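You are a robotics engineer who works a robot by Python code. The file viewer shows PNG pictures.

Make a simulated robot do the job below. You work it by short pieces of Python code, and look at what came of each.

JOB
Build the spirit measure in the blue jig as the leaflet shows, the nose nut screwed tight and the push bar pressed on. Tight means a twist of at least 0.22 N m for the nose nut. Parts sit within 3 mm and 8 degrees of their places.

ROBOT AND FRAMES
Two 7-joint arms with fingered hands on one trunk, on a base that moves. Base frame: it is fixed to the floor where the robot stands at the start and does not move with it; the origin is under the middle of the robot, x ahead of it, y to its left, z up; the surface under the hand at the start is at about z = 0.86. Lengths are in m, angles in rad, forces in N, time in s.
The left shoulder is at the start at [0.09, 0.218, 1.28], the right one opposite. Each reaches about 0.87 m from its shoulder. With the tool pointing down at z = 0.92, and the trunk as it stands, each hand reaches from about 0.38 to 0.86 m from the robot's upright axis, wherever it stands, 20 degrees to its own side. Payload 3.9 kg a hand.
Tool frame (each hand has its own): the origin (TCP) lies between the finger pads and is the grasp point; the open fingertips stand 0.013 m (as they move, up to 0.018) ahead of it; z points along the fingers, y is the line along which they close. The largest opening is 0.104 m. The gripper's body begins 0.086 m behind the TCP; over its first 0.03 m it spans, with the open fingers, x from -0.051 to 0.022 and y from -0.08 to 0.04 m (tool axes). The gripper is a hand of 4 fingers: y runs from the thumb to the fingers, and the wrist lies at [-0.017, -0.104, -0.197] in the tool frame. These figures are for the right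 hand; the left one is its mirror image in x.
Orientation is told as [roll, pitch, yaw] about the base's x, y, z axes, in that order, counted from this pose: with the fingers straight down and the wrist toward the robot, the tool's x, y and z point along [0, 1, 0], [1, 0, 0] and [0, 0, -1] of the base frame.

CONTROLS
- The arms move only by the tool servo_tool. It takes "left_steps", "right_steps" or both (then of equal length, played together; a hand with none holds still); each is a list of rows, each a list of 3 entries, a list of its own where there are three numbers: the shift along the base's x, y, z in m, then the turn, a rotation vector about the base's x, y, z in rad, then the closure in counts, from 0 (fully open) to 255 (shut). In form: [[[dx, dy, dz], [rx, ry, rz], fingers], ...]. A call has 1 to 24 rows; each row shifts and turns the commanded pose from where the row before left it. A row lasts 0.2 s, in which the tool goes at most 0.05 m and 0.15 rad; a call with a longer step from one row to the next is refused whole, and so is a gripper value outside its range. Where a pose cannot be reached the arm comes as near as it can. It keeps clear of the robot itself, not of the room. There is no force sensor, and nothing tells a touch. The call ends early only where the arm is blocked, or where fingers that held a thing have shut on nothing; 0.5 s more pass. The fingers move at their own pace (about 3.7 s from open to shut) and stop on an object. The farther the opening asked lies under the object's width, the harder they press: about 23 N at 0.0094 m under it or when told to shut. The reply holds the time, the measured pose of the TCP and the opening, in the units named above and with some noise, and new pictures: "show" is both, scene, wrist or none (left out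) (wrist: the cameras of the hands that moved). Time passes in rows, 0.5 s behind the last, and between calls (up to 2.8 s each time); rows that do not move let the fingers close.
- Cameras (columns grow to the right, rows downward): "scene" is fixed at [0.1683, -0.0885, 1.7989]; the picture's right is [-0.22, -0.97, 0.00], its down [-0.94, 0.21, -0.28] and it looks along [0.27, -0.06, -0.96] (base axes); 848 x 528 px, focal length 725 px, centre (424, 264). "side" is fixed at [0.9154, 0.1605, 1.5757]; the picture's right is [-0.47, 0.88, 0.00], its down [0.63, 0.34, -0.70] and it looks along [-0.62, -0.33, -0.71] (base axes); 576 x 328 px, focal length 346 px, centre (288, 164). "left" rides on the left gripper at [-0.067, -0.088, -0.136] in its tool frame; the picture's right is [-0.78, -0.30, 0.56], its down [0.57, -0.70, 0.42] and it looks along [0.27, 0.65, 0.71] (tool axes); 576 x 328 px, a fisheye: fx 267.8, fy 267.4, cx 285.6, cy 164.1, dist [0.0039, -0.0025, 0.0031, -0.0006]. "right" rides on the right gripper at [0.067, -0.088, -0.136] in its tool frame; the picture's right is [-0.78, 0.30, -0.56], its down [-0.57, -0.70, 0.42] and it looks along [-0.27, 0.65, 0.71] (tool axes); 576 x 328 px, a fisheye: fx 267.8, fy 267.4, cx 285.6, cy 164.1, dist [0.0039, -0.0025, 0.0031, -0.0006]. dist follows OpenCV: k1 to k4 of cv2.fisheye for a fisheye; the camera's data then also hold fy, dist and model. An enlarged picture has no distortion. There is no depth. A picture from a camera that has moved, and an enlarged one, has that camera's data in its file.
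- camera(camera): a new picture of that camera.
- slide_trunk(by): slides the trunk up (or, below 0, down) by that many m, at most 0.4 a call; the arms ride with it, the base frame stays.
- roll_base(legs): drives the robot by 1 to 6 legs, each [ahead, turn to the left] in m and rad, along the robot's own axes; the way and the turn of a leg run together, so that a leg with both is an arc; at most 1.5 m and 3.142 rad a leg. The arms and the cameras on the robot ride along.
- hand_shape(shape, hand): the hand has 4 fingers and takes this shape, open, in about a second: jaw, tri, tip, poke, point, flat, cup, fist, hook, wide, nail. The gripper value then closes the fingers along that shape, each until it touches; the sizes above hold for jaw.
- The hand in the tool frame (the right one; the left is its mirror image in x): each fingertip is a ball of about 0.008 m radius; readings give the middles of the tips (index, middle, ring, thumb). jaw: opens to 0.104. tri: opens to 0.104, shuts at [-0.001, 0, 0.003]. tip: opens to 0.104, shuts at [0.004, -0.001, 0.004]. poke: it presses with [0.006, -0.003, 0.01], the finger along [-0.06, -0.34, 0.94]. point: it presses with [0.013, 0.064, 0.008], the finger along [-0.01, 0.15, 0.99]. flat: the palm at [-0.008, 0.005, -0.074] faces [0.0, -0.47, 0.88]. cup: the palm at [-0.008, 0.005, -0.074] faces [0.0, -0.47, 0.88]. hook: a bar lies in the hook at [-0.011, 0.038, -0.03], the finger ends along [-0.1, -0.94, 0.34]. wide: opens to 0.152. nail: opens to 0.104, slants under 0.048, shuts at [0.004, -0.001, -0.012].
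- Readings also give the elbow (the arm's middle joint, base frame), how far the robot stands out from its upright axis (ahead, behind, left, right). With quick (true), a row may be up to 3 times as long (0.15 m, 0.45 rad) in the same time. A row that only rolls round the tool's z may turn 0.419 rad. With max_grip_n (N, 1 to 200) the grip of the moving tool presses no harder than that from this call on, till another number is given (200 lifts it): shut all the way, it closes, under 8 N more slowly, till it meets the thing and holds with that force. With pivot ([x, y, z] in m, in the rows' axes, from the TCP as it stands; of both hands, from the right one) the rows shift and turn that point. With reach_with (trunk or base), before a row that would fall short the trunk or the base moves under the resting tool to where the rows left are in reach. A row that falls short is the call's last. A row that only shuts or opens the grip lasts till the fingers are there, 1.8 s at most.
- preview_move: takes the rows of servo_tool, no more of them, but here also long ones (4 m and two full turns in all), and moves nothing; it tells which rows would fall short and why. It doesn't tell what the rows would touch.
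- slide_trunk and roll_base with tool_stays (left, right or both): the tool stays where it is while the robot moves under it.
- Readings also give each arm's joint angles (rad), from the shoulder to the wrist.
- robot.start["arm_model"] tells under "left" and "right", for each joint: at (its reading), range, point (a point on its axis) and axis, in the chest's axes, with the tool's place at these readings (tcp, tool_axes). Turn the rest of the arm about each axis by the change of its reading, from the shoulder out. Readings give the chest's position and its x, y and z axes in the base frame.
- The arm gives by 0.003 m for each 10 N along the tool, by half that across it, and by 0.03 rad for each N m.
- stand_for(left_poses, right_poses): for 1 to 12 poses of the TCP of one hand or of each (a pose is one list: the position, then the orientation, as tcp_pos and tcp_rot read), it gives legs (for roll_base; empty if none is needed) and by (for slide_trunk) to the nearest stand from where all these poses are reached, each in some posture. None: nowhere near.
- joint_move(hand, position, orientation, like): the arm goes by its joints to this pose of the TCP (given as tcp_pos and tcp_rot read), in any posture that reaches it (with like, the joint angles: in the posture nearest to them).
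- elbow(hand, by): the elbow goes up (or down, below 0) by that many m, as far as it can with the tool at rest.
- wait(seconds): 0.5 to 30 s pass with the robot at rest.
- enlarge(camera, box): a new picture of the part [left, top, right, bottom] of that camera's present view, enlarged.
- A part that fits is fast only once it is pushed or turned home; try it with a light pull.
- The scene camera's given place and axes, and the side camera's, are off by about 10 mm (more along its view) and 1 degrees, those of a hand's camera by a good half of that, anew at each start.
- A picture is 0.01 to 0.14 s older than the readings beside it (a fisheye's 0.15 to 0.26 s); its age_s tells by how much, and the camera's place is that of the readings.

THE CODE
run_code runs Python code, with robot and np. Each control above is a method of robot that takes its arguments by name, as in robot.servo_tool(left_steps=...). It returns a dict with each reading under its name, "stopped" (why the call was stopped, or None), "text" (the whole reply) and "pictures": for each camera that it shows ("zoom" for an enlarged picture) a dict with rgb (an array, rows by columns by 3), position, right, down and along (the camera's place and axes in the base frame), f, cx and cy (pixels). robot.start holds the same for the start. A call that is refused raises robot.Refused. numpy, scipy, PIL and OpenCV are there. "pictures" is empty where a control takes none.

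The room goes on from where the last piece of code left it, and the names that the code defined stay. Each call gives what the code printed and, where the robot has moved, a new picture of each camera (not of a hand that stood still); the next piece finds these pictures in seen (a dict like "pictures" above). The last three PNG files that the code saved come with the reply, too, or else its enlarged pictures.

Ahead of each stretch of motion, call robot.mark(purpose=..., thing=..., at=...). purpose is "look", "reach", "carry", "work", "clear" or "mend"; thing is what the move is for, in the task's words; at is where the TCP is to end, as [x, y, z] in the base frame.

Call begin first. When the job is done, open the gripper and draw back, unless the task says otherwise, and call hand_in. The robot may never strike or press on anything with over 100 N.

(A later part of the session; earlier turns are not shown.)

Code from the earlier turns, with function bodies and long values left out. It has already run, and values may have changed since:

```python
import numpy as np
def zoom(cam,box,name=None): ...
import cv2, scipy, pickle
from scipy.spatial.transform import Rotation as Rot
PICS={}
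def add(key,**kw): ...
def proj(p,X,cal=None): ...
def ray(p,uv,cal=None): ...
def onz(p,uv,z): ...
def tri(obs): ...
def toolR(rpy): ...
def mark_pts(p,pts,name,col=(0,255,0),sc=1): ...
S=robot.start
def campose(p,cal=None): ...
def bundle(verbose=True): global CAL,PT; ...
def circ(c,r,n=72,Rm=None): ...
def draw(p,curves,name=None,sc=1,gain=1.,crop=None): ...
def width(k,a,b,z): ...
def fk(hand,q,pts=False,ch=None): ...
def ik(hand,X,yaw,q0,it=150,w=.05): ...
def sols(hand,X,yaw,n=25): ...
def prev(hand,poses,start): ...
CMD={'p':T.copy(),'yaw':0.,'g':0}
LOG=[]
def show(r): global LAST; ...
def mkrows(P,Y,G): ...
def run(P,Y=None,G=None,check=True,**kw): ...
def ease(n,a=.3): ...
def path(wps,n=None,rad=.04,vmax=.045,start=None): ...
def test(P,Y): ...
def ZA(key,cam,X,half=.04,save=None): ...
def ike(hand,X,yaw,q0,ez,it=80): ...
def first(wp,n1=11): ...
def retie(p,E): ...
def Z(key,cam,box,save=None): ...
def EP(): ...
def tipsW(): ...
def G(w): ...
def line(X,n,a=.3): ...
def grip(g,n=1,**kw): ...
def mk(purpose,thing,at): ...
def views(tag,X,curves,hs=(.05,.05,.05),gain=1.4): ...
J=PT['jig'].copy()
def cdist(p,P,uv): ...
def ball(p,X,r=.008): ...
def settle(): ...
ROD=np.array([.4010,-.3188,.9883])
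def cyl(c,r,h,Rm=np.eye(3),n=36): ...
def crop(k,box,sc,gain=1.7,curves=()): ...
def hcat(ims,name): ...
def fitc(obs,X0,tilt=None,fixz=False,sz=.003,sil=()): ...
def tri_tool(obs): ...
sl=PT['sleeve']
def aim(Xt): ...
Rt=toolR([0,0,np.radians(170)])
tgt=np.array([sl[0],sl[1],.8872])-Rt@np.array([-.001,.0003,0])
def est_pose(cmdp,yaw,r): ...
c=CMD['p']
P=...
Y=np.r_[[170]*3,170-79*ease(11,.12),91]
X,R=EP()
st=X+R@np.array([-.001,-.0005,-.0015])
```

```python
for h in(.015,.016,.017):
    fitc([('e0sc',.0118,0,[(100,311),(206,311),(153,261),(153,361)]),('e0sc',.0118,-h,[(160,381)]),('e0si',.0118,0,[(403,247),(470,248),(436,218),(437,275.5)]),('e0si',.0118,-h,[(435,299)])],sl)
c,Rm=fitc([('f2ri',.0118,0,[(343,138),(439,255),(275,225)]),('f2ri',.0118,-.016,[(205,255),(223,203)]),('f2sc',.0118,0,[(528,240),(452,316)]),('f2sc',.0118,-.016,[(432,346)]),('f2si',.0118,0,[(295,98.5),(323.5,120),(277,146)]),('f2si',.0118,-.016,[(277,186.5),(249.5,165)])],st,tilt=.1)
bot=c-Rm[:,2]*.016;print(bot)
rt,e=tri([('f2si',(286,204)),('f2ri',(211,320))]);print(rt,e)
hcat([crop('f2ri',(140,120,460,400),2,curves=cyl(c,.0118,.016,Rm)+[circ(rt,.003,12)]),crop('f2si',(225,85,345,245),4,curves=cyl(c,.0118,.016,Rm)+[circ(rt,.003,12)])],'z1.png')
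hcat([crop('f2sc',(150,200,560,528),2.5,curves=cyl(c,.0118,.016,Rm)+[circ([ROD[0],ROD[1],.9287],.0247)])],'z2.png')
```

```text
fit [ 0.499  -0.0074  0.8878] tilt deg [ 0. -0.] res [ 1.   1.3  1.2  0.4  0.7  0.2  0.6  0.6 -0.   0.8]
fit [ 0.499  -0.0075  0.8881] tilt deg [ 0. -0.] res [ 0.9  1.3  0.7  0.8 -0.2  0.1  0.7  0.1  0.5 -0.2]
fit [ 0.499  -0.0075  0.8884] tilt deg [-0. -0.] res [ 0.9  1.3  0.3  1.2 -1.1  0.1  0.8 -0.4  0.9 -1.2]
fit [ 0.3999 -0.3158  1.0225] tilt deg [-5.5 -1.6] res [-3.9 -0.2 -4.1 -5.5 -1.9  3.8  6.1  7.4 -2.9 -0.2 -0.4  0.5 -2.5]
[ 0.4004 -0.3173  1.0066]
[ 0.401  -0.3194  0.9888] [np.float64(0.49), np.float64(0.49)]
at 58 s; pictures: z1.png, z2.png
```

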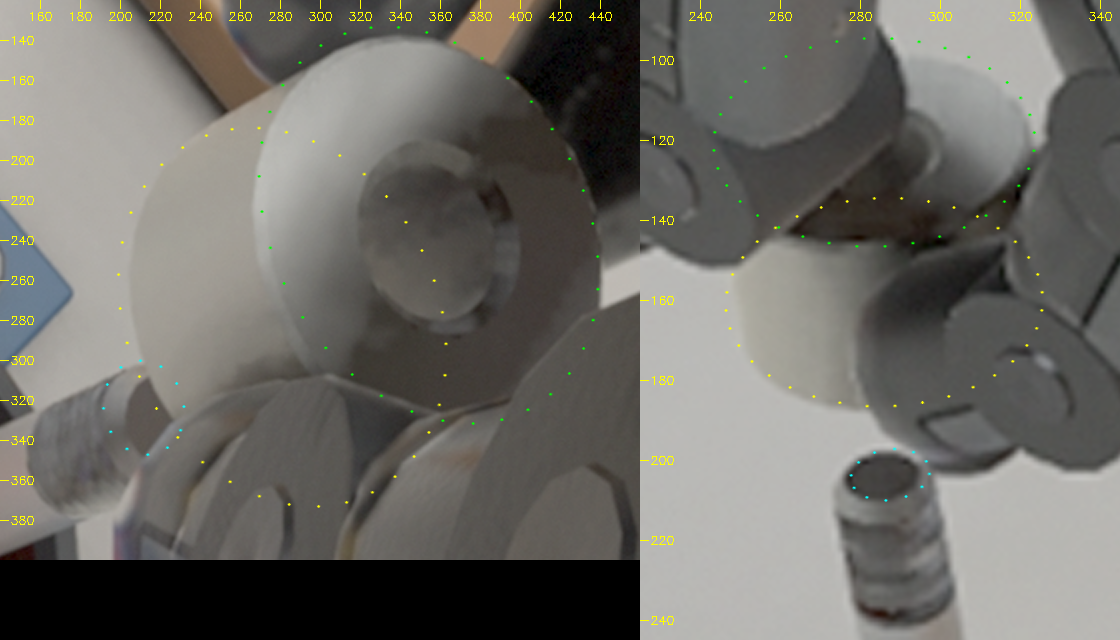

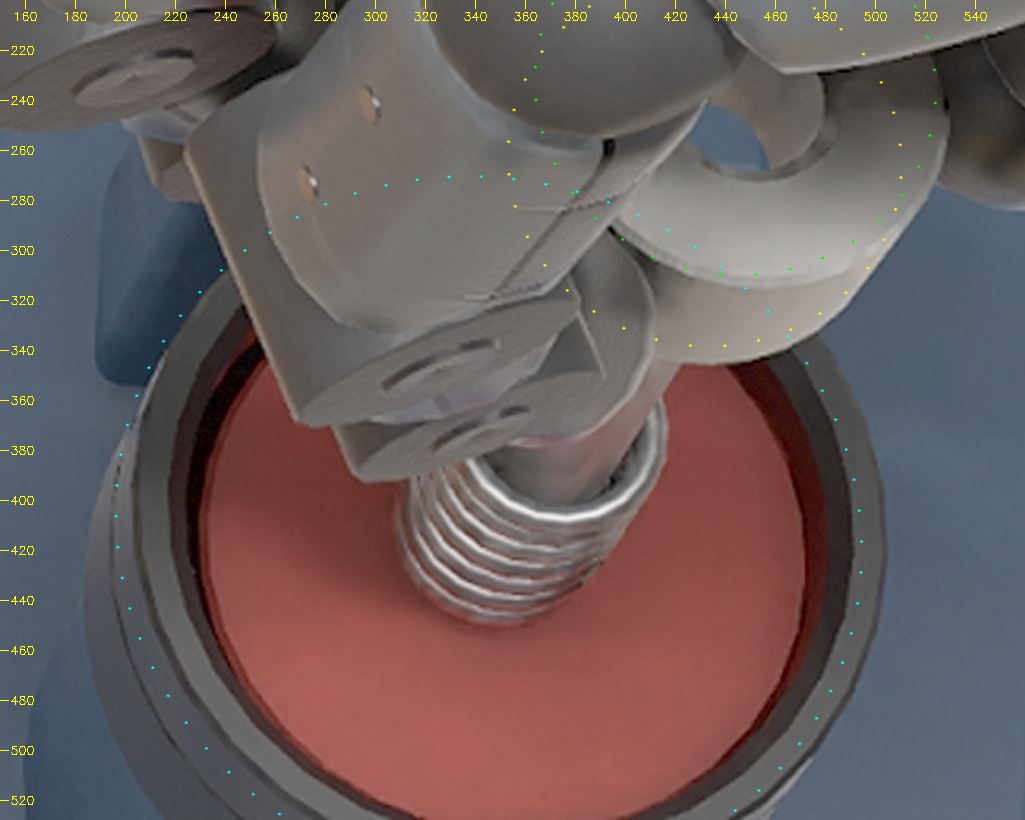

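```python
print(LAST['robot x, y, heading'],S['robot x, y, heading'],LAST['chest axes'],LAST['trunk travel left (down, up)'])
for k in('sA','c4sc','e3sc','f2sc','dA','f2si'):print(k,PICS[k]['position'],PICS[k]['right'],PICS[k]['along'])
p=Z('g1','scene',[490,215,630,310]);draw(p,[PT['scL'],PT['scR']],'z1.png');print(proj(p,PT['scL']),proj(p,PT['scR']))
def shift(a,b,uv,h=30):
    A=cv2.cvtColor(a['rgb'],cv2.COLOR_RGB2GRAY).astype(np.float32);Bm=cv2.cvtColor(b['rgb'],cv2.COLOR_RGB2GRAY).astype(np.float32)
    u,v=int(uv[0]),int(uv[1]);t=A[v-h:v+h,u-h:u+h];m=cv2.matchTemplate(Bm,t,cv2.TM_CCOEFF_NORMED)
    w=np.full_like(m,-1);w[max(0,v-h-25):v-h+25,max(0,u-h-25):u-h+25]=0;_,q,_,(x,y)=cv2.minMaxLoc(m+w)
    f=lambda a,b,c:.5*(a-c)/(a-2*b+c)
    return np.array([x+h-u+f(*m[y,x-1:x+2]),y+h-v+f(*m[y-1:y+2,x])]),round(q,2)
print(shift(PICS['sC'],p,(141,273)),shift(PICS['sC'],p,(657,327)))
p=Z('g2','scene',[330,215,480,330]);print(shift(PICS['sB'],p,(228,399)),shift(PICS['sB'],p,(513,433)))
p=Z('g3','side',[180,140,270,195]);print(shift(PICS['dC'],p,(360,239),25))
```

```text
[0.0019, 0.0018, -0.004] [0.0019, 0.0018, -0.004] [[1.0, 0.0001, -0.0002], [-0.0001, 1.0, 0.0001], [0.0002, -0.0001, 1.0]] [-0.716, 0.224]
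sA [ 0.1683 -0.0885  1.7989] [-0.2231 -0.9748  0.    ] [ 0.2706 -0.0619 -0.9607]
c4sc [ 0.1683 -0.0885  1.7989] [-0.2231 -0.9748  0.    ] [ 0.2706 -0.0619 -0.9607]
e3sc [ 0.1683 -0.0885  1.7989] [-0.2231 -0.9748  0.    ] [ 0.2706 -0.0619 -0.9607]
f2sc [ 0.1683 -0.0885  1.7989] [-0.2231 -0.9748  0.    ] [ 0.2706 -0.0619 -0.9607]
dA [0.9154 0.1605 1.5757] [-0.4749  0.88    0.    ] [-0.6176 -0.3333 -0.7124]
f2si [0.9154 0.1605 1.5757] [-0.4749  0.88    0.    ] [-0.6176 -0.3333 -0.7124]
[140.6909 273.1189] [656.8857 326.5459]
(array([-0.0671,  0.0404], dtype=float32), 0.98) (array([0.0423, 0.0155], dtype=float32), 0.99)
(array([-0.0112,  0.0006], dtype=float32), 0.99) (array([-0.0112, -0.0003], dtype=float32), 1.0)
(array([-0.0236,  0.1318], dtype=float32), 0.94)
at 58 s; pictures: z1.png
```

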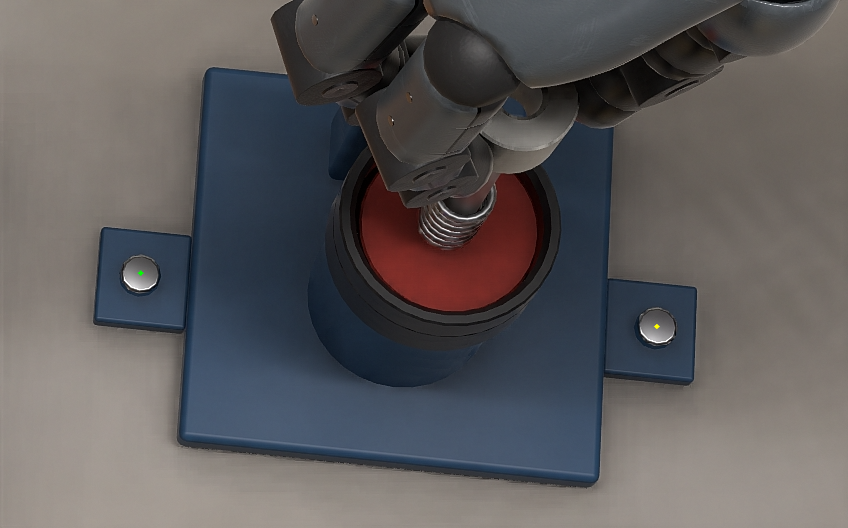

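```python
def est_pose(cmdp,yaw,r):
    X,Rk=fk('right',r['right_joint angles'],ch=np.array([0,0,1.2625+.224-r['trunk travel left (down, up)'][1]]))
    u,s,vt=np.linalg.svd(Rk);Rk=u@vt
    Rm=Rot.from_matrix([Rk,toolR(r['right_tcp_rot'])]).mean().as_matrix()
    return .7*X+.3*np.array(r['right_tcp_pos']),Rm
retie(PICS['f2ri'],EP());X,R=EP();print(X,proj(PICS['f2ri'],PT['scL']))
c,Rm=fitc([('f2ri',.0118,0,[(343,138),(440,255),(268,225)]),('f2ri',.0118,-.016,[(205,255),(221,203)]),('f2sc',.0118,0,[(529,240),(452,316)]),('f2sc',.0118,-.016,[(432,346)]),('f2si',.0118,0,[(295,98.5),(323.5,120),(277,146)]),('f2si',.0118,-.016,[(277,186.5),(249.5,165)])],st,tilt=.1)
bot=c-Rm[:,2]*.016;print(bot)
rt,e=tri([('f2si',(285.5,204)),('f2ri',(217,323))]);print(rt,e)
rimc,_=fitc([('f2sc',.0247,0,[(203,400),(505,415),(477,500),(240,508)]),('g1',.0247,0,[(450,323),(341,220),(561,222)])],[J[0],J[1],.9286],fixz=True)
for cp,y,g,r in LOG[-22:]:
    print(r['time'],((fk('right',r['right_joint angles'])[0]-cp)*1000).round(1),((np.array(r['right_tcp_pos'])-cp)*1000).round(1))
```

```text
[ 0.3988 -0.3165  1.0188] [123.1349 249.8049]
fit [ 0.3994 -0.3169  1.0211] tilt deg [-0.2 -2.2] res [-2.7 -1.  -1.2 -2.8  0.  -0.   1.6  2.1  0.2  1.5 -0.5 -1.6 -0.4]
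[ 0.4    -0.317   1.0051]
[ 0.4008 -0.3201  0.9883] [np.float64(0.25), np.float64(0.25)]
fit [ 0.4006 -0.32    0.9286] tilt deg [-0.  0.] res [ 1.2  2.8  0.4  5.4 -4.9 -0.6  2. ]
27.4 [-0.4 -0.  -1.1] [ 0.  -0.4 -0.9]
27.9 [ 0.4 -0.5 -0.5] [-0.1 -0.3 -0.6]
30.0 [ 0.6  0.7 -0.3] [-0.3  0.5  1. ]
30.5 [-0.2  1.3 -0.5] [-0.3  0.6  1.3]
32.0 [-0.2  1.  -0.3] [-0.4  0.6  1.5]
35.3 [ 0.1  0.6 -1.3] [ 0.5  2.3 -0.9]
35.8 [-0.3  1.2 -0.9] [ 0.5  2.3 -0.6]
37.7 [-0.4  1.3 -1.2] [0.8 0.5 0. ]
38.2 [-0.4  1.3 -1.2] [0.8 0.5 0. ]
40.9 [-0.8  1.5  2.7] [0.  2.1 4. ]
41.4 [-0.7  2.   2.9] [-0.1  2.1  3.9]
42.4 [-1.   1.6  0.8] [-1.2  2.5  3.2]
42.9 [-1.   1.6  0.8] [-1.1  2.5  3.4]
45.3 [ 1.4 -0.1 -0. ] [2.4 0.3 0.8]
45.8 [ 0.7 -0.6 -0.5] [2.3 0.3 0.8]
47.3 [1.1 0.5 0.3] [0.8 0.8 0.4]
51.1 [-0.3  0.8 -1.2] [ 0.9  0.9 -1.8]
52.1 [ 1.  -0.4 -0.2] [ 0.9  0.1 -0.7]
54.0 [-0.1  0.7 -0.6] [ 0.7 -0.6 -0.9]
54.5 [-0.4  0.5 -0.4] [ 0.8 -0.6 -0.9]
57.9 [-1.2  1.7  0.3] [-2.4  1.8  1.1]
58.4 [-0.8  2.4  0.5] [-2.   2.   1.5]
at 58 s; pictures: none, as the robot has not moved
```

```python
ROD=np.array([.4008,-.3200,.9883])
top_t=R.T@(c-X);ax_t=R.T@Rm
run(line(CMD['p']+[.0008,-.0028,-.0135],3));settle()
X,R=EP();c=X+R@top_t;Rm=R@ax_t;bot=c-Rm[:,2]*.016;print(X,bot,(bot-ROD)*1000)
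a=np.array([ROD[0],ROD[1],c[2]])
views('f3',bot,cyl(a,.0118,.016)+[circ(ROD,.003,12)],hs=(.033,.04,.05),gain=1.5)
```

```text
t 59.3 stop None cmd [ 0.4008 -0.3216  1.0045] 91.0 err mm [-0.2  1.7 -0.7] rot err [ 0.001 -0.001  0.004] w 0.0146
  tips [[0.0075, 0.0149, 0.0039], [-0.0103, 0.0148, 0.0041], [-0.0299, -0.0044, -0.0652], [0.0001, -0.0176, 0.0027]] q [0.119, 1.761, -0.524, 1.829, -0.757, 1.114, 1.436] chest [0.0008, 0.0007, 1.2648]
t 59.8 stop None cmd [ 0.4008 -0.3216  1.0045] 91.0 err mm [-0.2  1.9 -0.6] rot err [-0.001 -0.003  0.004] w 0.0146
  tips [[0.0075, 0.0149, 0.0039], [-0.0103, 0.0148, 0.0041], [-0.0299, -0.0044, -0.0652], [0.0001, -0.0176, 0.0027]] q [0.119, 1.761, -0.524, 1.829, -0.757, 1.112, 1.436] chest [0.0008, 0.0006, 1.2647]
[ 0.4008 -0.3197  1.0039] [ 0.402  -0.3201  0.9902] [ 1.1968 -0.1227  1.916 ]
at 60 s; pictures: scene, right, side, z1.png, z2.png, z3.png
```

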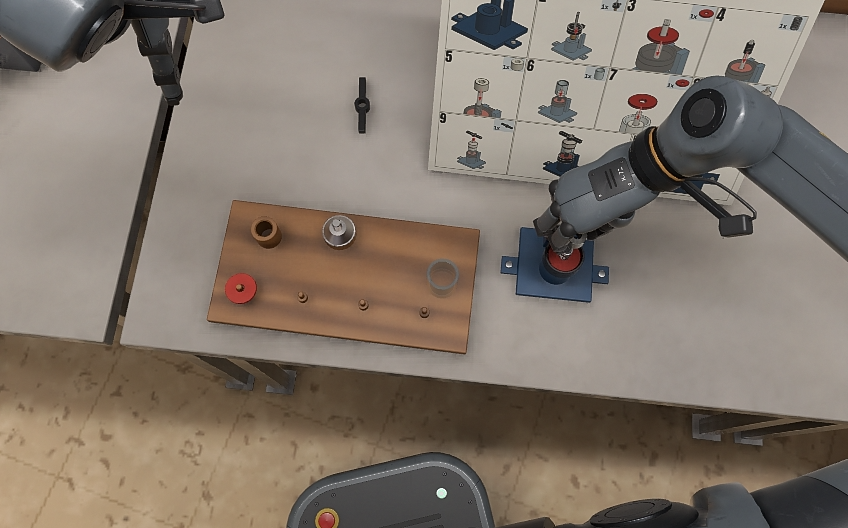

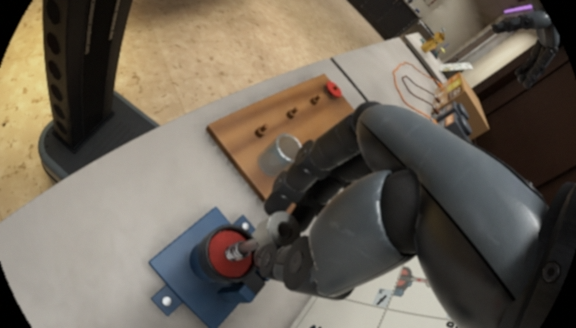

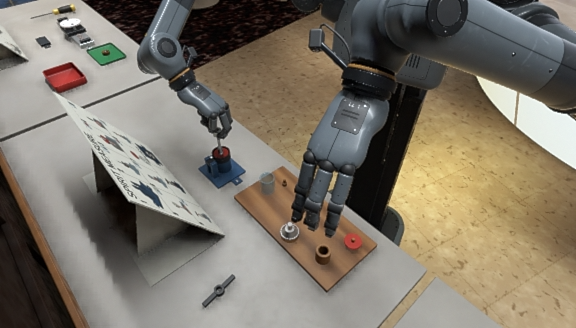

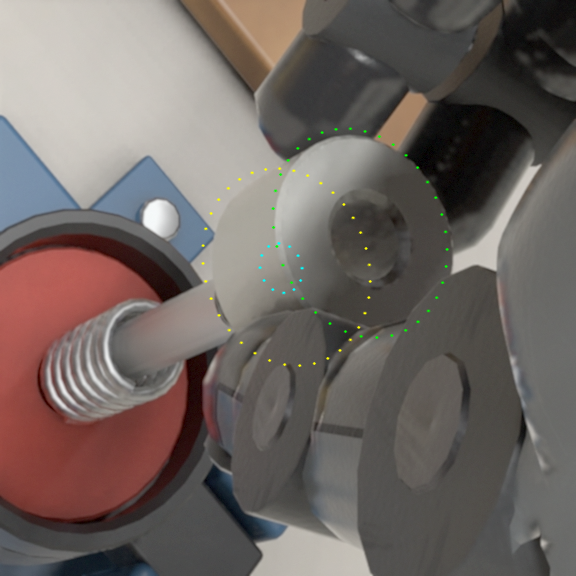

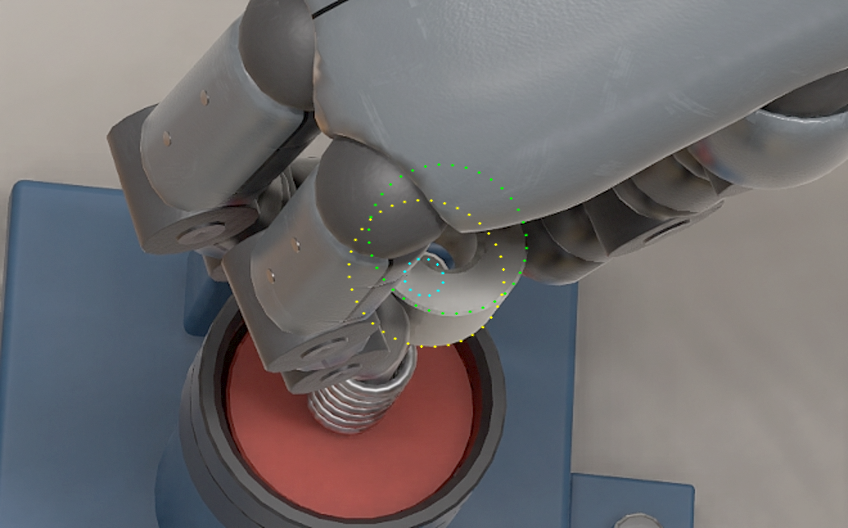

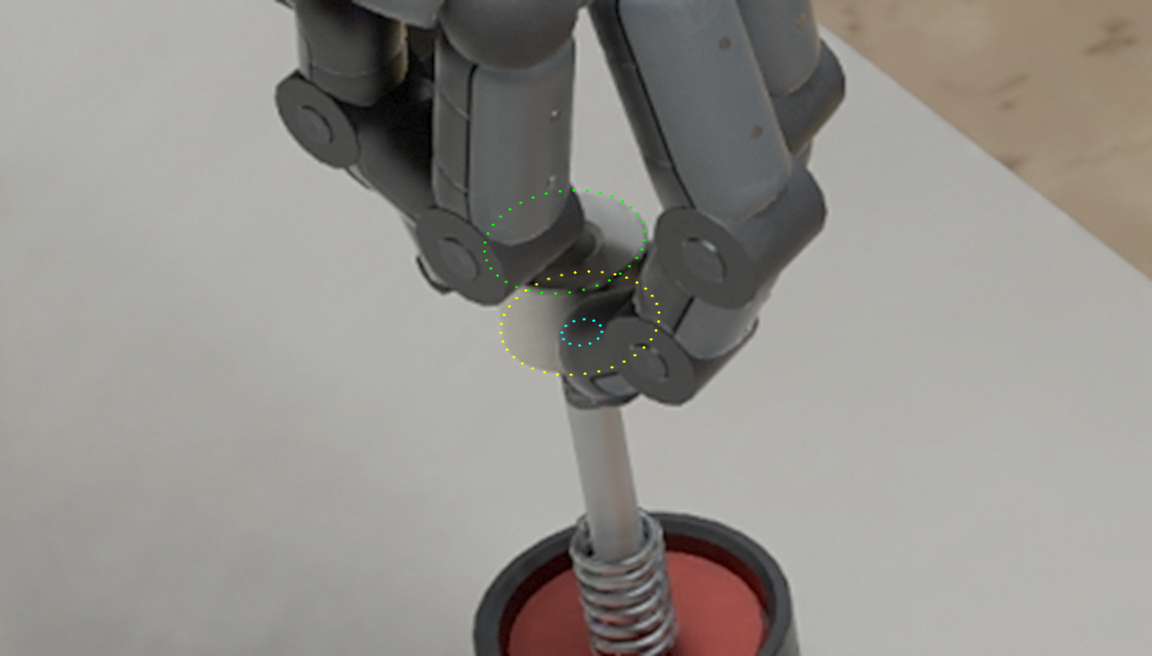

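```python
c0=CMD['p']+[-.0005,.0001,0]
run([c0+[-.0004*d/.043,.0006*d/.043,-d] for d in (.001,.004,.008,.014,.022,.031,.038,.043)]);settle()
X,R=EP();c=X+R@top_t;Rm=R@ax_t;bot=c-Rm[:,2]*.016;print(X,bot,(bot-ROD)*1000)
a=np.array([ROD[0],ROD[1],c[2]])
views('f4',c,cyl(a,.0118,.016)+[circ(ROD,.003,12)],hs=(.04,.04,.05),gain=1.5)
gl=PT['glass'];p=ZA('h0','scene',gl,.045);draw(p,cyl(gl,.02,.046),'z2.png',gain=1.3);
```

```text
t 61.8 stop None cmd [ 0.3999 -0.3209  0.9615] 91.0 err mm [-0.   1.1  1.5] rot err [-0.001 -0.003  0.004] w 0.0149
  tips [[0.0075, 0.0149, 0.0039], [-0.0103, 0.0148, 0.0041], [-0.0299, -0.0044, -0.0652], [0.0001, -0.0176, 0.0027]] q [0.141, 1.649, -0.59, 1.78, -0.855, 1.089, 1.431] chest [0.0005, 0.0007, 1.2648]
t 62.3 stop None cmd [ 0.3999 -0.3209  0.9615] 91.0 err mm [-0.   1.   1.3] rot err [-0.001 -0.001  0.004] w 0.0159
  tips [[0.0075, 0.0149, 0.0039], [-0.011, 0.0147, 0.0045], [-0.0299, -0.0044, -0.0652], [0.0001, -0.0176, 0.0027]] q [0.14, 1.651, -0.59, 1.782, -0.855, 1.087, 1.431] chest [0.0006, 0.0007, 1.2647]
[ 0.4004 -0.3193  0.9618] [ 0.4016 -0.3198  0.948 ] [  0.7803   0.2238 -40.279 ]
at 62 s; pictures: scene, right, side, z1.png, z3.png, z2.png
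```

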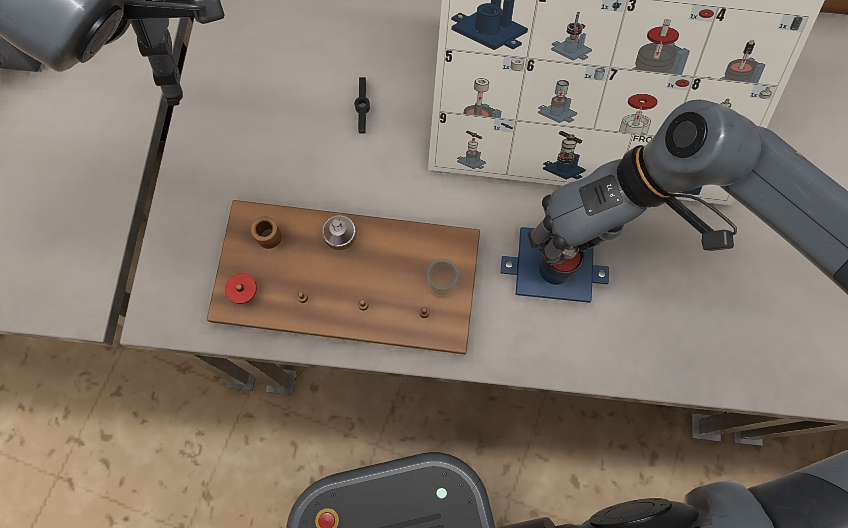

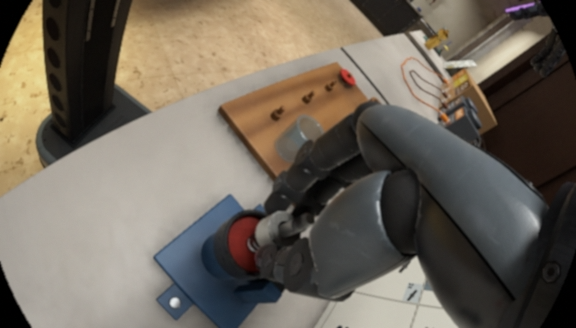

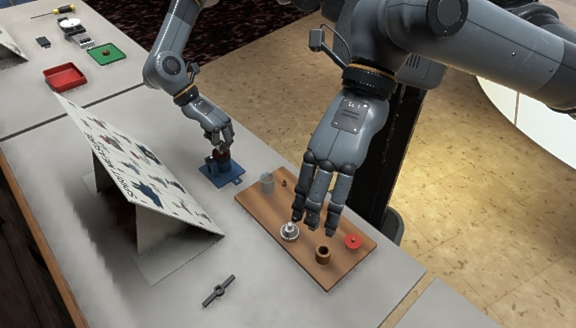

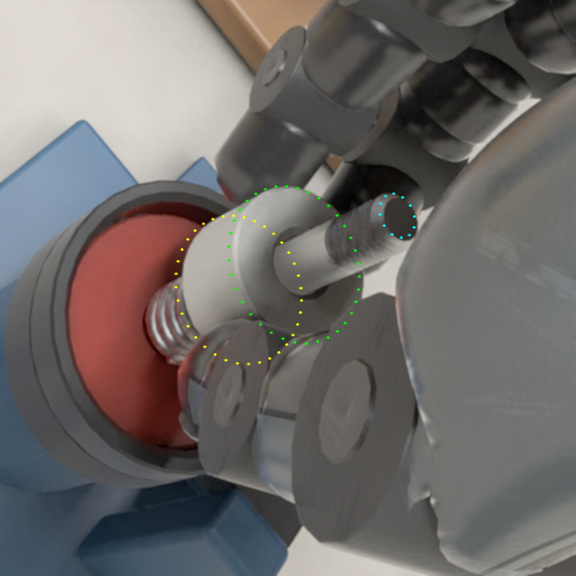

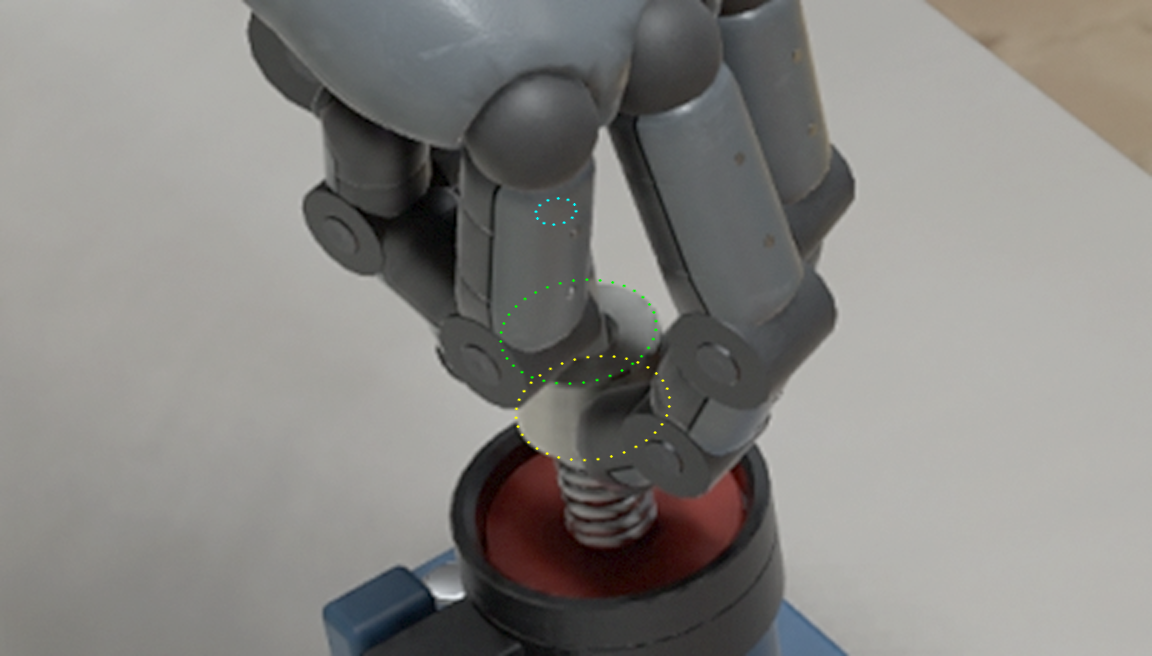

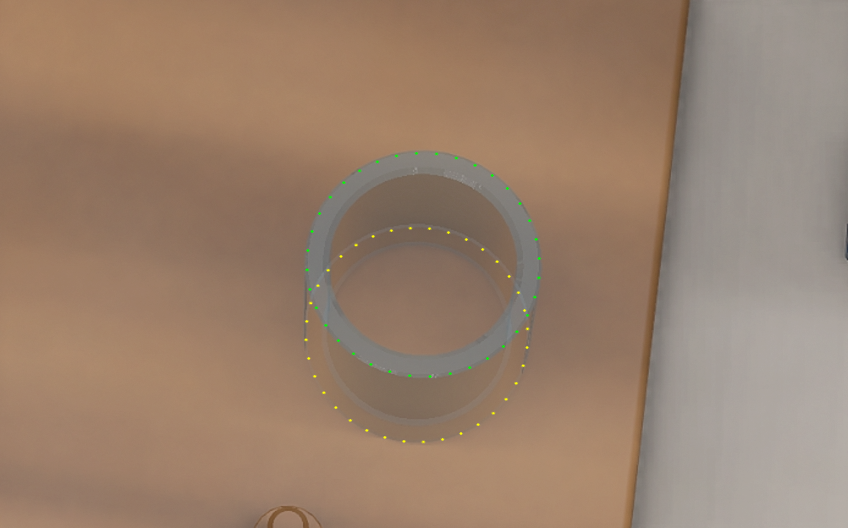

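```python
mk('clear','white sleeve',[ROD[0],ROD[1],1.015])
grip(G(.034))
Rt=toolR([0,0,np.radians(91)]);tgt=np.array([gl[0],gl[1],.908])-Rt@np.array([-.001,.0003,0])
mk('reach','glass',tgt)
c=CMD['p'];t=tgt-[0,.001,0]
run(path([[c[0],c[1],1.022],[t[0],t[1]-.04,1.01],[t[0],t[1],.96],t],n=12,rad=.025),G=G(.056));settle()
print(EP()[0],tgt);tw=tipsW()
k='h1';ZA(k,'right',gl,.05);draw(k,[ball(k,t) for t in tw]+cyl(gl,.0202,.046),'z1.png',gain=1.3)
p=ZA('h1sc','scene',ROD-[0,0,.035],.045);draw(p,[circ([ROD[0],ROD[1],.9287],.0247),circ(ROD,.003,12)]+cyl([ROD[0],ROD[1],.9605],.0118,.016),'z2.png',gain=1.5)
p=ZA('h1si','side',ROD-[0,0,.035],.055);draw(p,[circ([ROD[0],ROD[1],.9287],.0247),circ(ROD,.003,12)]+cyl([ROD[0],ROD[1],.9605],.0118,.016),'z3.png',sc=2,gain=1.5);
```

```text
t 63.7 stop None cmd [ 0.3999 -0.3209  0.9615] 91.0 err mm [0.3 1.1 1. ] rot err [-0.001 -0.003  0.004] w 0.0313
  tips [[0.0096, 0.0253, 0.0036], [-0.0106, 0.0249, 0.004], [-0.0305, -0.0069, -0.0558], [0.0002, -0.0255, 0.0037]] q [0.14, 1.649, -0.59, 1.78, -0.855, 1.087, 1.431] chest [0.0008, 0.0006, 1.2647]
t 66.4 stop None cmd [ 0.4128 -0.1676  0.908 ] 91.0 err mm [-0.9 -0.3  0.9] rot err [ 0.001 -0.001  0.004] w 0.0531
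  tips [[0.0099, 0.0356, 0.004], [-0.0109, 0.0367, 0.0044], [-0.0297, -0.0064, -0.0535], [0.0004, -0.0354, 0.0038]] q [0.44, 1.264, -0.836, 1.834, -1.292, 0.969, 1.881] chest [0.0007, 0.0007, 1.2648]
t 66.9 stop None cmd [ 0.4128 -0.1676  0.908 ] 91.0 err mm [-0.7 -0.4  0.7] rot err [-0.001 -0.001  0.004] w 0.0531
  tips [[0.0099, 0.0356, 0.004], [-0.0109, 0.0367, 0.0044], [-0.0297, -0.0064, -0.0535], [0.0004, -0.0354, 0.0038]] q [0.438, 1.264, -0.836, 1.834, -1.292, 0.967, 1.88] chest [0.0008, 0.0007, 1.2647]
[ 0.4127 -0.1678  0.9069] [ 0.4128 -0.1666  0.908 ]
at 67 s; pictures: scene, right, side, z1.png, z2.png, z3.png
```

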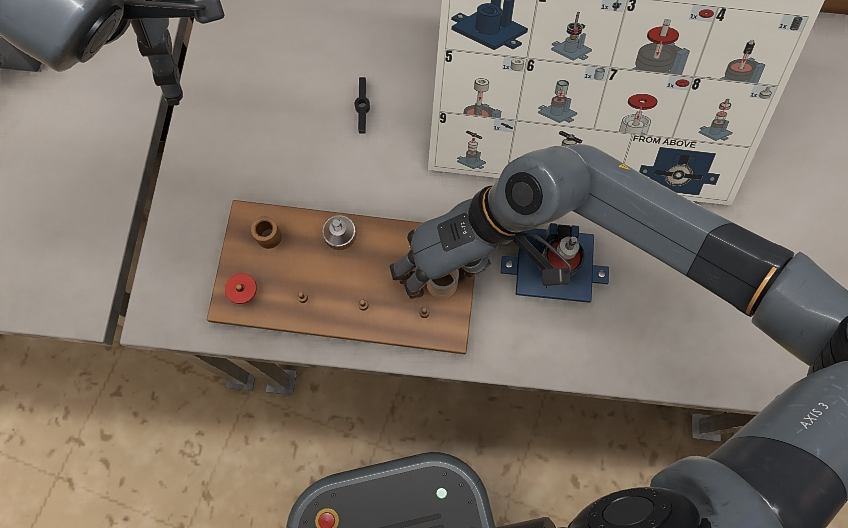

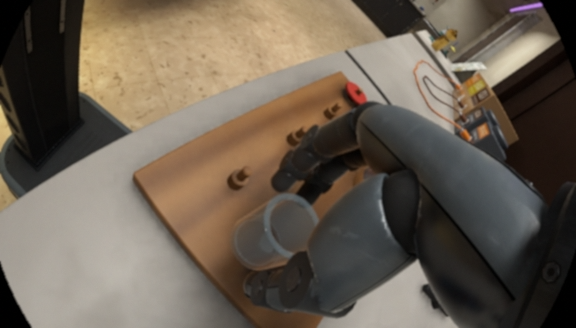

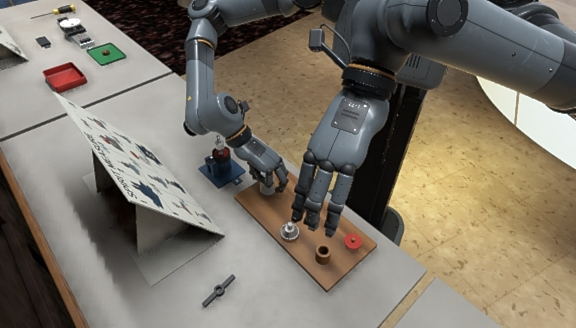

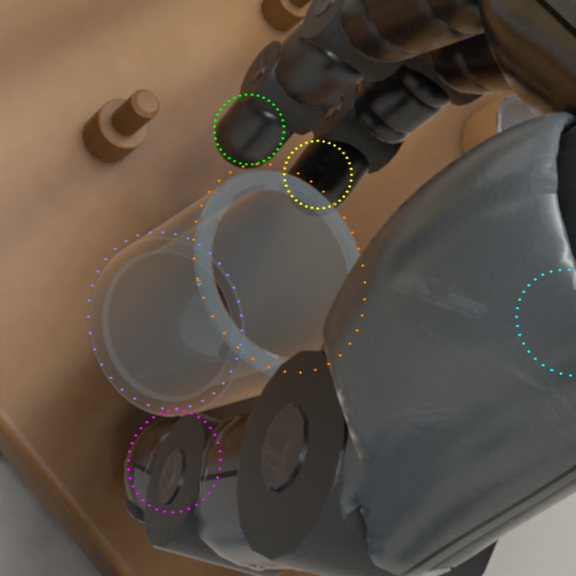

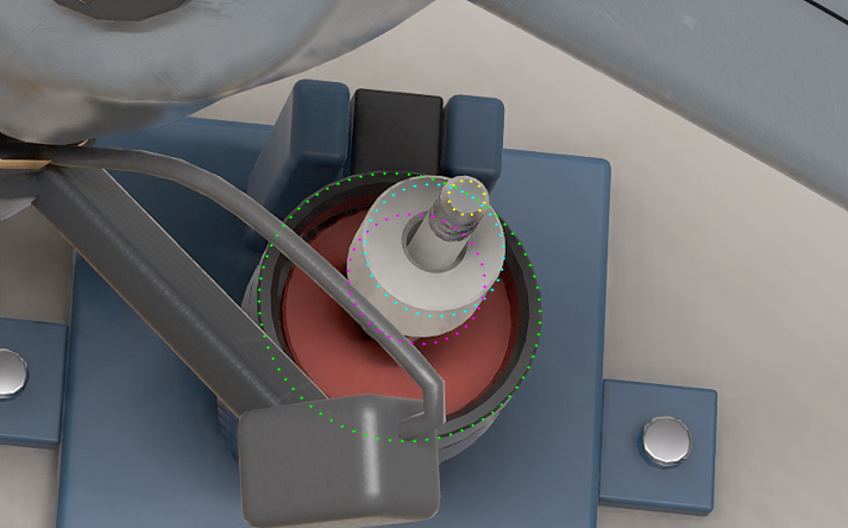

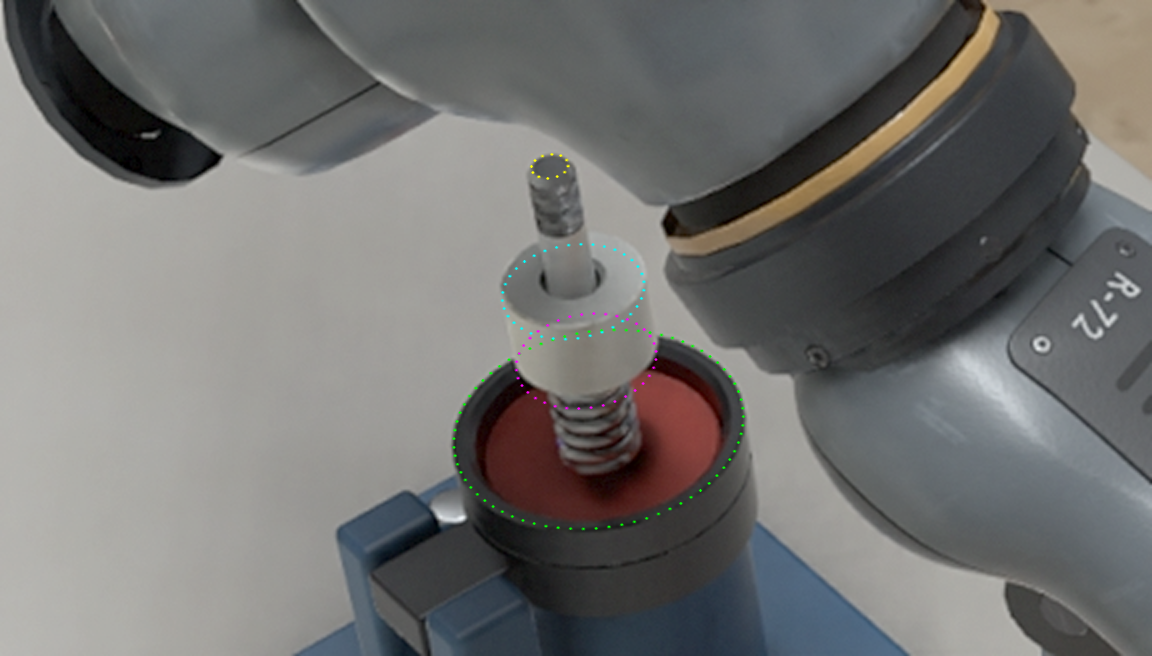

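```python
grip(255,max_grip_n=8)
X,R=EP();gt=R.T@(gl-X);print(gt)
assert .03<LAST['right_grip_width']<.04
mk('carry','glass',[ROD[0],ROD[1],.959])
c=CMD['p']
P=np.vstack([[c+[0,0,.005]],path([[c[0],c[1]-.005,.975],[.407,-.24,1.042],[ROD[0]-.0005,ROD[1]-.001,1.04],[ROD[0]-.0005,ROD[1]-.001,1.012]],n=12,rad=.035,start=c+[0,0,.012])]);print(P[-6:])
run(P);settle()
X,R=EP();st=X+R@np.array([-.001,0,gt[2]]);print(X,st)
views('h2',st-[0,0,.035],cyl(st,.0202,.046)+[circ([ROD[0],ROD[1],.9287],.0247)],hs=(.05,.045,.06),gain=1.3)
```

```text
t 68.6 stop None cmd [ 0.4128 -0.1676  0.908 ] 91.0 err mm [-0.7 -0.3  0.7] rot err [-0.001 -0.001  0.004] w 0.0332
  tips [[0.0102, 0.0238, 0.0043], [-0.0101, 0.0221, 0.0042], [-0.0297, -0.0075, -0.0587], [-0.0002, -0.0266, 0.0032]] q [0.438, 1.264, -0.836, 1.834, -1.292, 0.967, 1.881] chest [0.0008, 0.0007, 1.2647]
[-0.0011  0.0014 -0.0106]
[[ 0.4063 -0.2484  1.0376]
 [ 0.4039 -0.2772  1.0411]
 [ 0.4016 -0.3054  1.039 ]
 [ 0.4003 -0.3209  1.0282]
 [ 0.4003 -0.321   1.0161]
 [ 0.4003 -0.321   1.012 ]]
t 71.7 stop None cmd [ 0.4003 -0.321   1.012 ] 91.0 err mm [0.9 1.5 1.8] rot err [-0.001 -0.003  0.004] w 0.0331
  tips [[0.0094, 0.022, 0.0034], [-0.0101, 0.0221, 0.0042], [-0.0304, -0.0036, -0.0636], [-0.0002, -0.0266, 0.0032]] q [0.133, 1.784, -0.529, 1.836, -0.735, 1.117, 1.436] chest [0.0006, 0.0009, 1.2648]
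t 72.2 stop None cmd [ 0.4003 -0.321   1.012 ] 91.0 err mm [1.4 1.2 1.3] rot err [-0.001 -0.003  0.004] w 0.0331
  tips [[0.0094, 0.022, 0.0034], [-0.0101, 0.0221, 0.0042], [-0.0304, -0.0036, -0.0636], [-0.0002, -0.0266, 0.0032]] q [0.133, 1.782, -0.529, 1.834, -0.737, 1.117, 1.438] chest [0.0008, 0.0007, 1.2647]
[ 0.4019 -0.3198  1.0124] [ 0.4029 -0.3198  1.0231]
at 72 s; pictures: scene, right, side, z1.png, z2.png, z3.png
```

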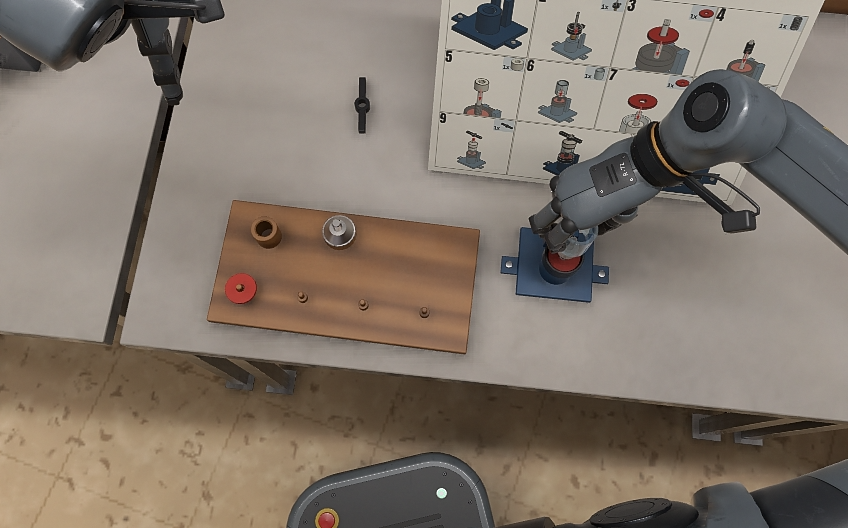

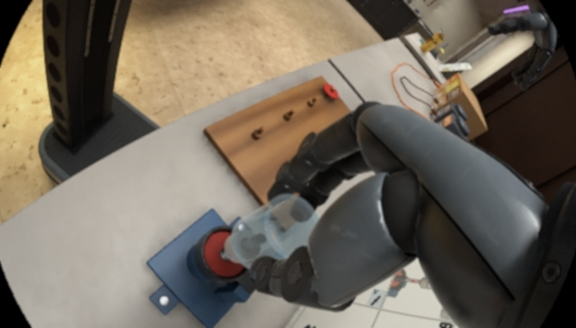

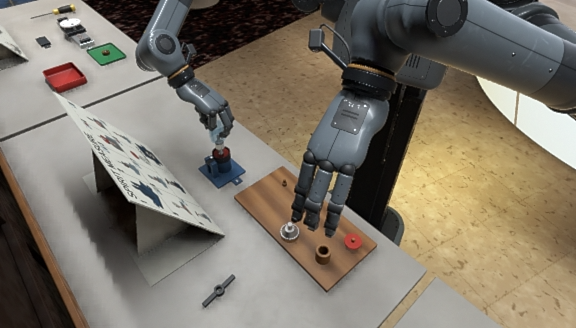

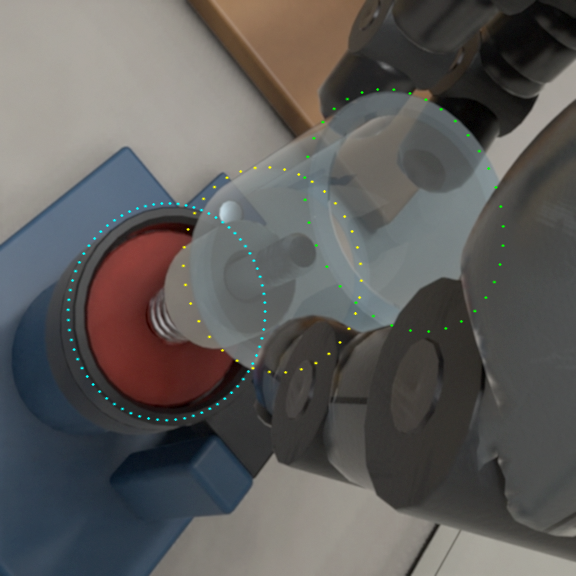

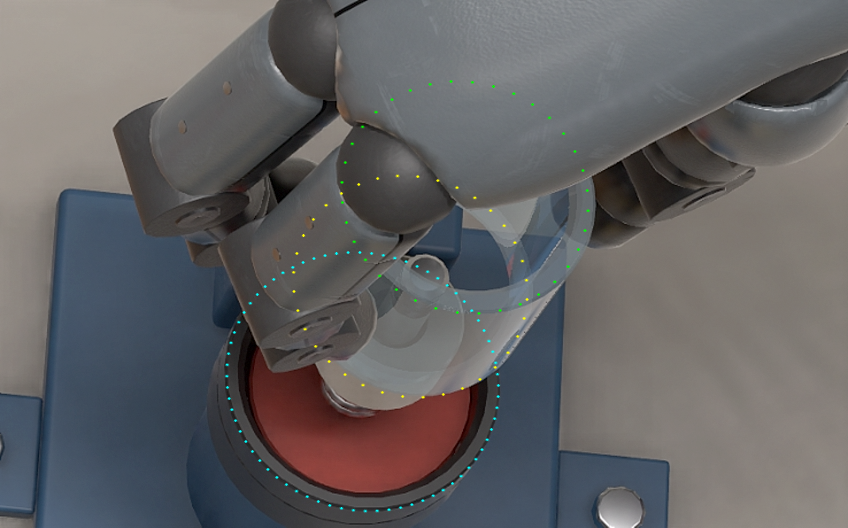

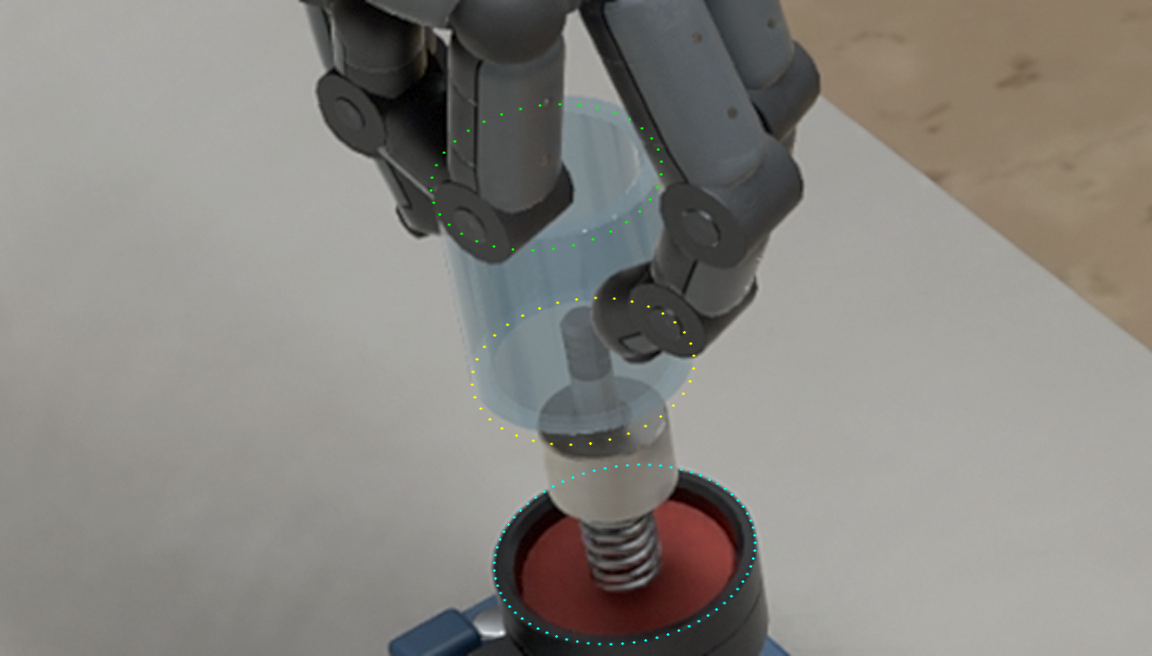

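```python
CUP=np.array([.4008,-.3200,.9287])
c,Rm=fitc([('h2ri',.0202,0,[(390,92),(310,190)]),('h2ri',.0202,-.045,[(189,262)]),('h2sc',.0202,0,[(595,208),(480,315)]),('h2sc',.0202,-.045,[(430,398)]),('h2si',.0202,0,[(288,48.5),(275,122)]),('h2si',.0202,-.045,[(286,216.5),(236,186),(347,178)])],st,tilt=.1)
bot=c-Rm[:,2]*.045;print(bot,(bot-CUP)*1000)
top_t=R.T@(c-X);ax_t=R.T@Rm
d=CUP+[0,0,.004]-bot
assert np.abs(d[:2]).max()<.004
c0=CMD['p'].copy();e=ease(5)
run([c0+[d[0]*min(1,a*4),d[1]*min(1,a*4),d[2]*a] for a in e]);settle()
X,R=EP();c=X+R@top_t;Rm=R@ax_t;bot=c-Rm[:,2]*.045;print(X,bot,(bot-CUP)*1000)
a=np.array([CUP[0],CUP[1],c[2]])
views('h3',bot+[0,0,.015],cyl(a,.0202,.045)+[circ(CUP,.0247)],hs=(.05,.045,.05),gain=1.3)
```

```text
fit [ 0.4028 -0.3205  1.0243] tilt deg [0.9 0.6] res [-3.4 -3.4 -3.2  1.5  4.6  2.2  0.4  1.1 -0.5  0.3  0.1]
[ 0.4023 -0.3198  0.9793] [ 1.5037  0.1813 50.5944]
t 73.6 stop None cmd [ 0.3988 -0.3212  0.9654] 91.0 err mm [-0.3  0.7 -0.5] rot err [ 0.001 -0.003  0.004] w 0.0331
  tips [[0.0094, 0.022, 0.0034], [-0.0101, 0.0221, 0.0042], [-0.0304, -0.0036, -0.0636], [-0.0002, -0.0266, 0.0032]] q [0.134, 1.676, -0.593, 1.792, -0.829, 1.08, 1.417] chest [0.0009, 0.0006, 1.2648]
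t 74.1 stop None cmd [ 0.3988 -0.3212  0.9654] 91.0 err mm [-0.4  0.8 -0.3] rot err [-0.001 -0.003  0.004] w 0.0331
  tips [[0.0094, 0.022, 0.0034], [-0.0101, 0.0221, 0.0042], [-0.0304, -0.0036, -0.0636], [-0.0002, -0.0266, 0.0032]] q [0.133, 1.677, -0.593, 1.792, -0.829, 1.08, 1.417] chest [0.0009, 0.0006, 1.2647]
[ 0.3983 -0.321   0.9648] [ 0.3987 -0.321   0.9317] [-2.091  -0.9703  2.9829]
at 74 s; pictures: scene, right, side, z1.png, z2.png, z3.png
```

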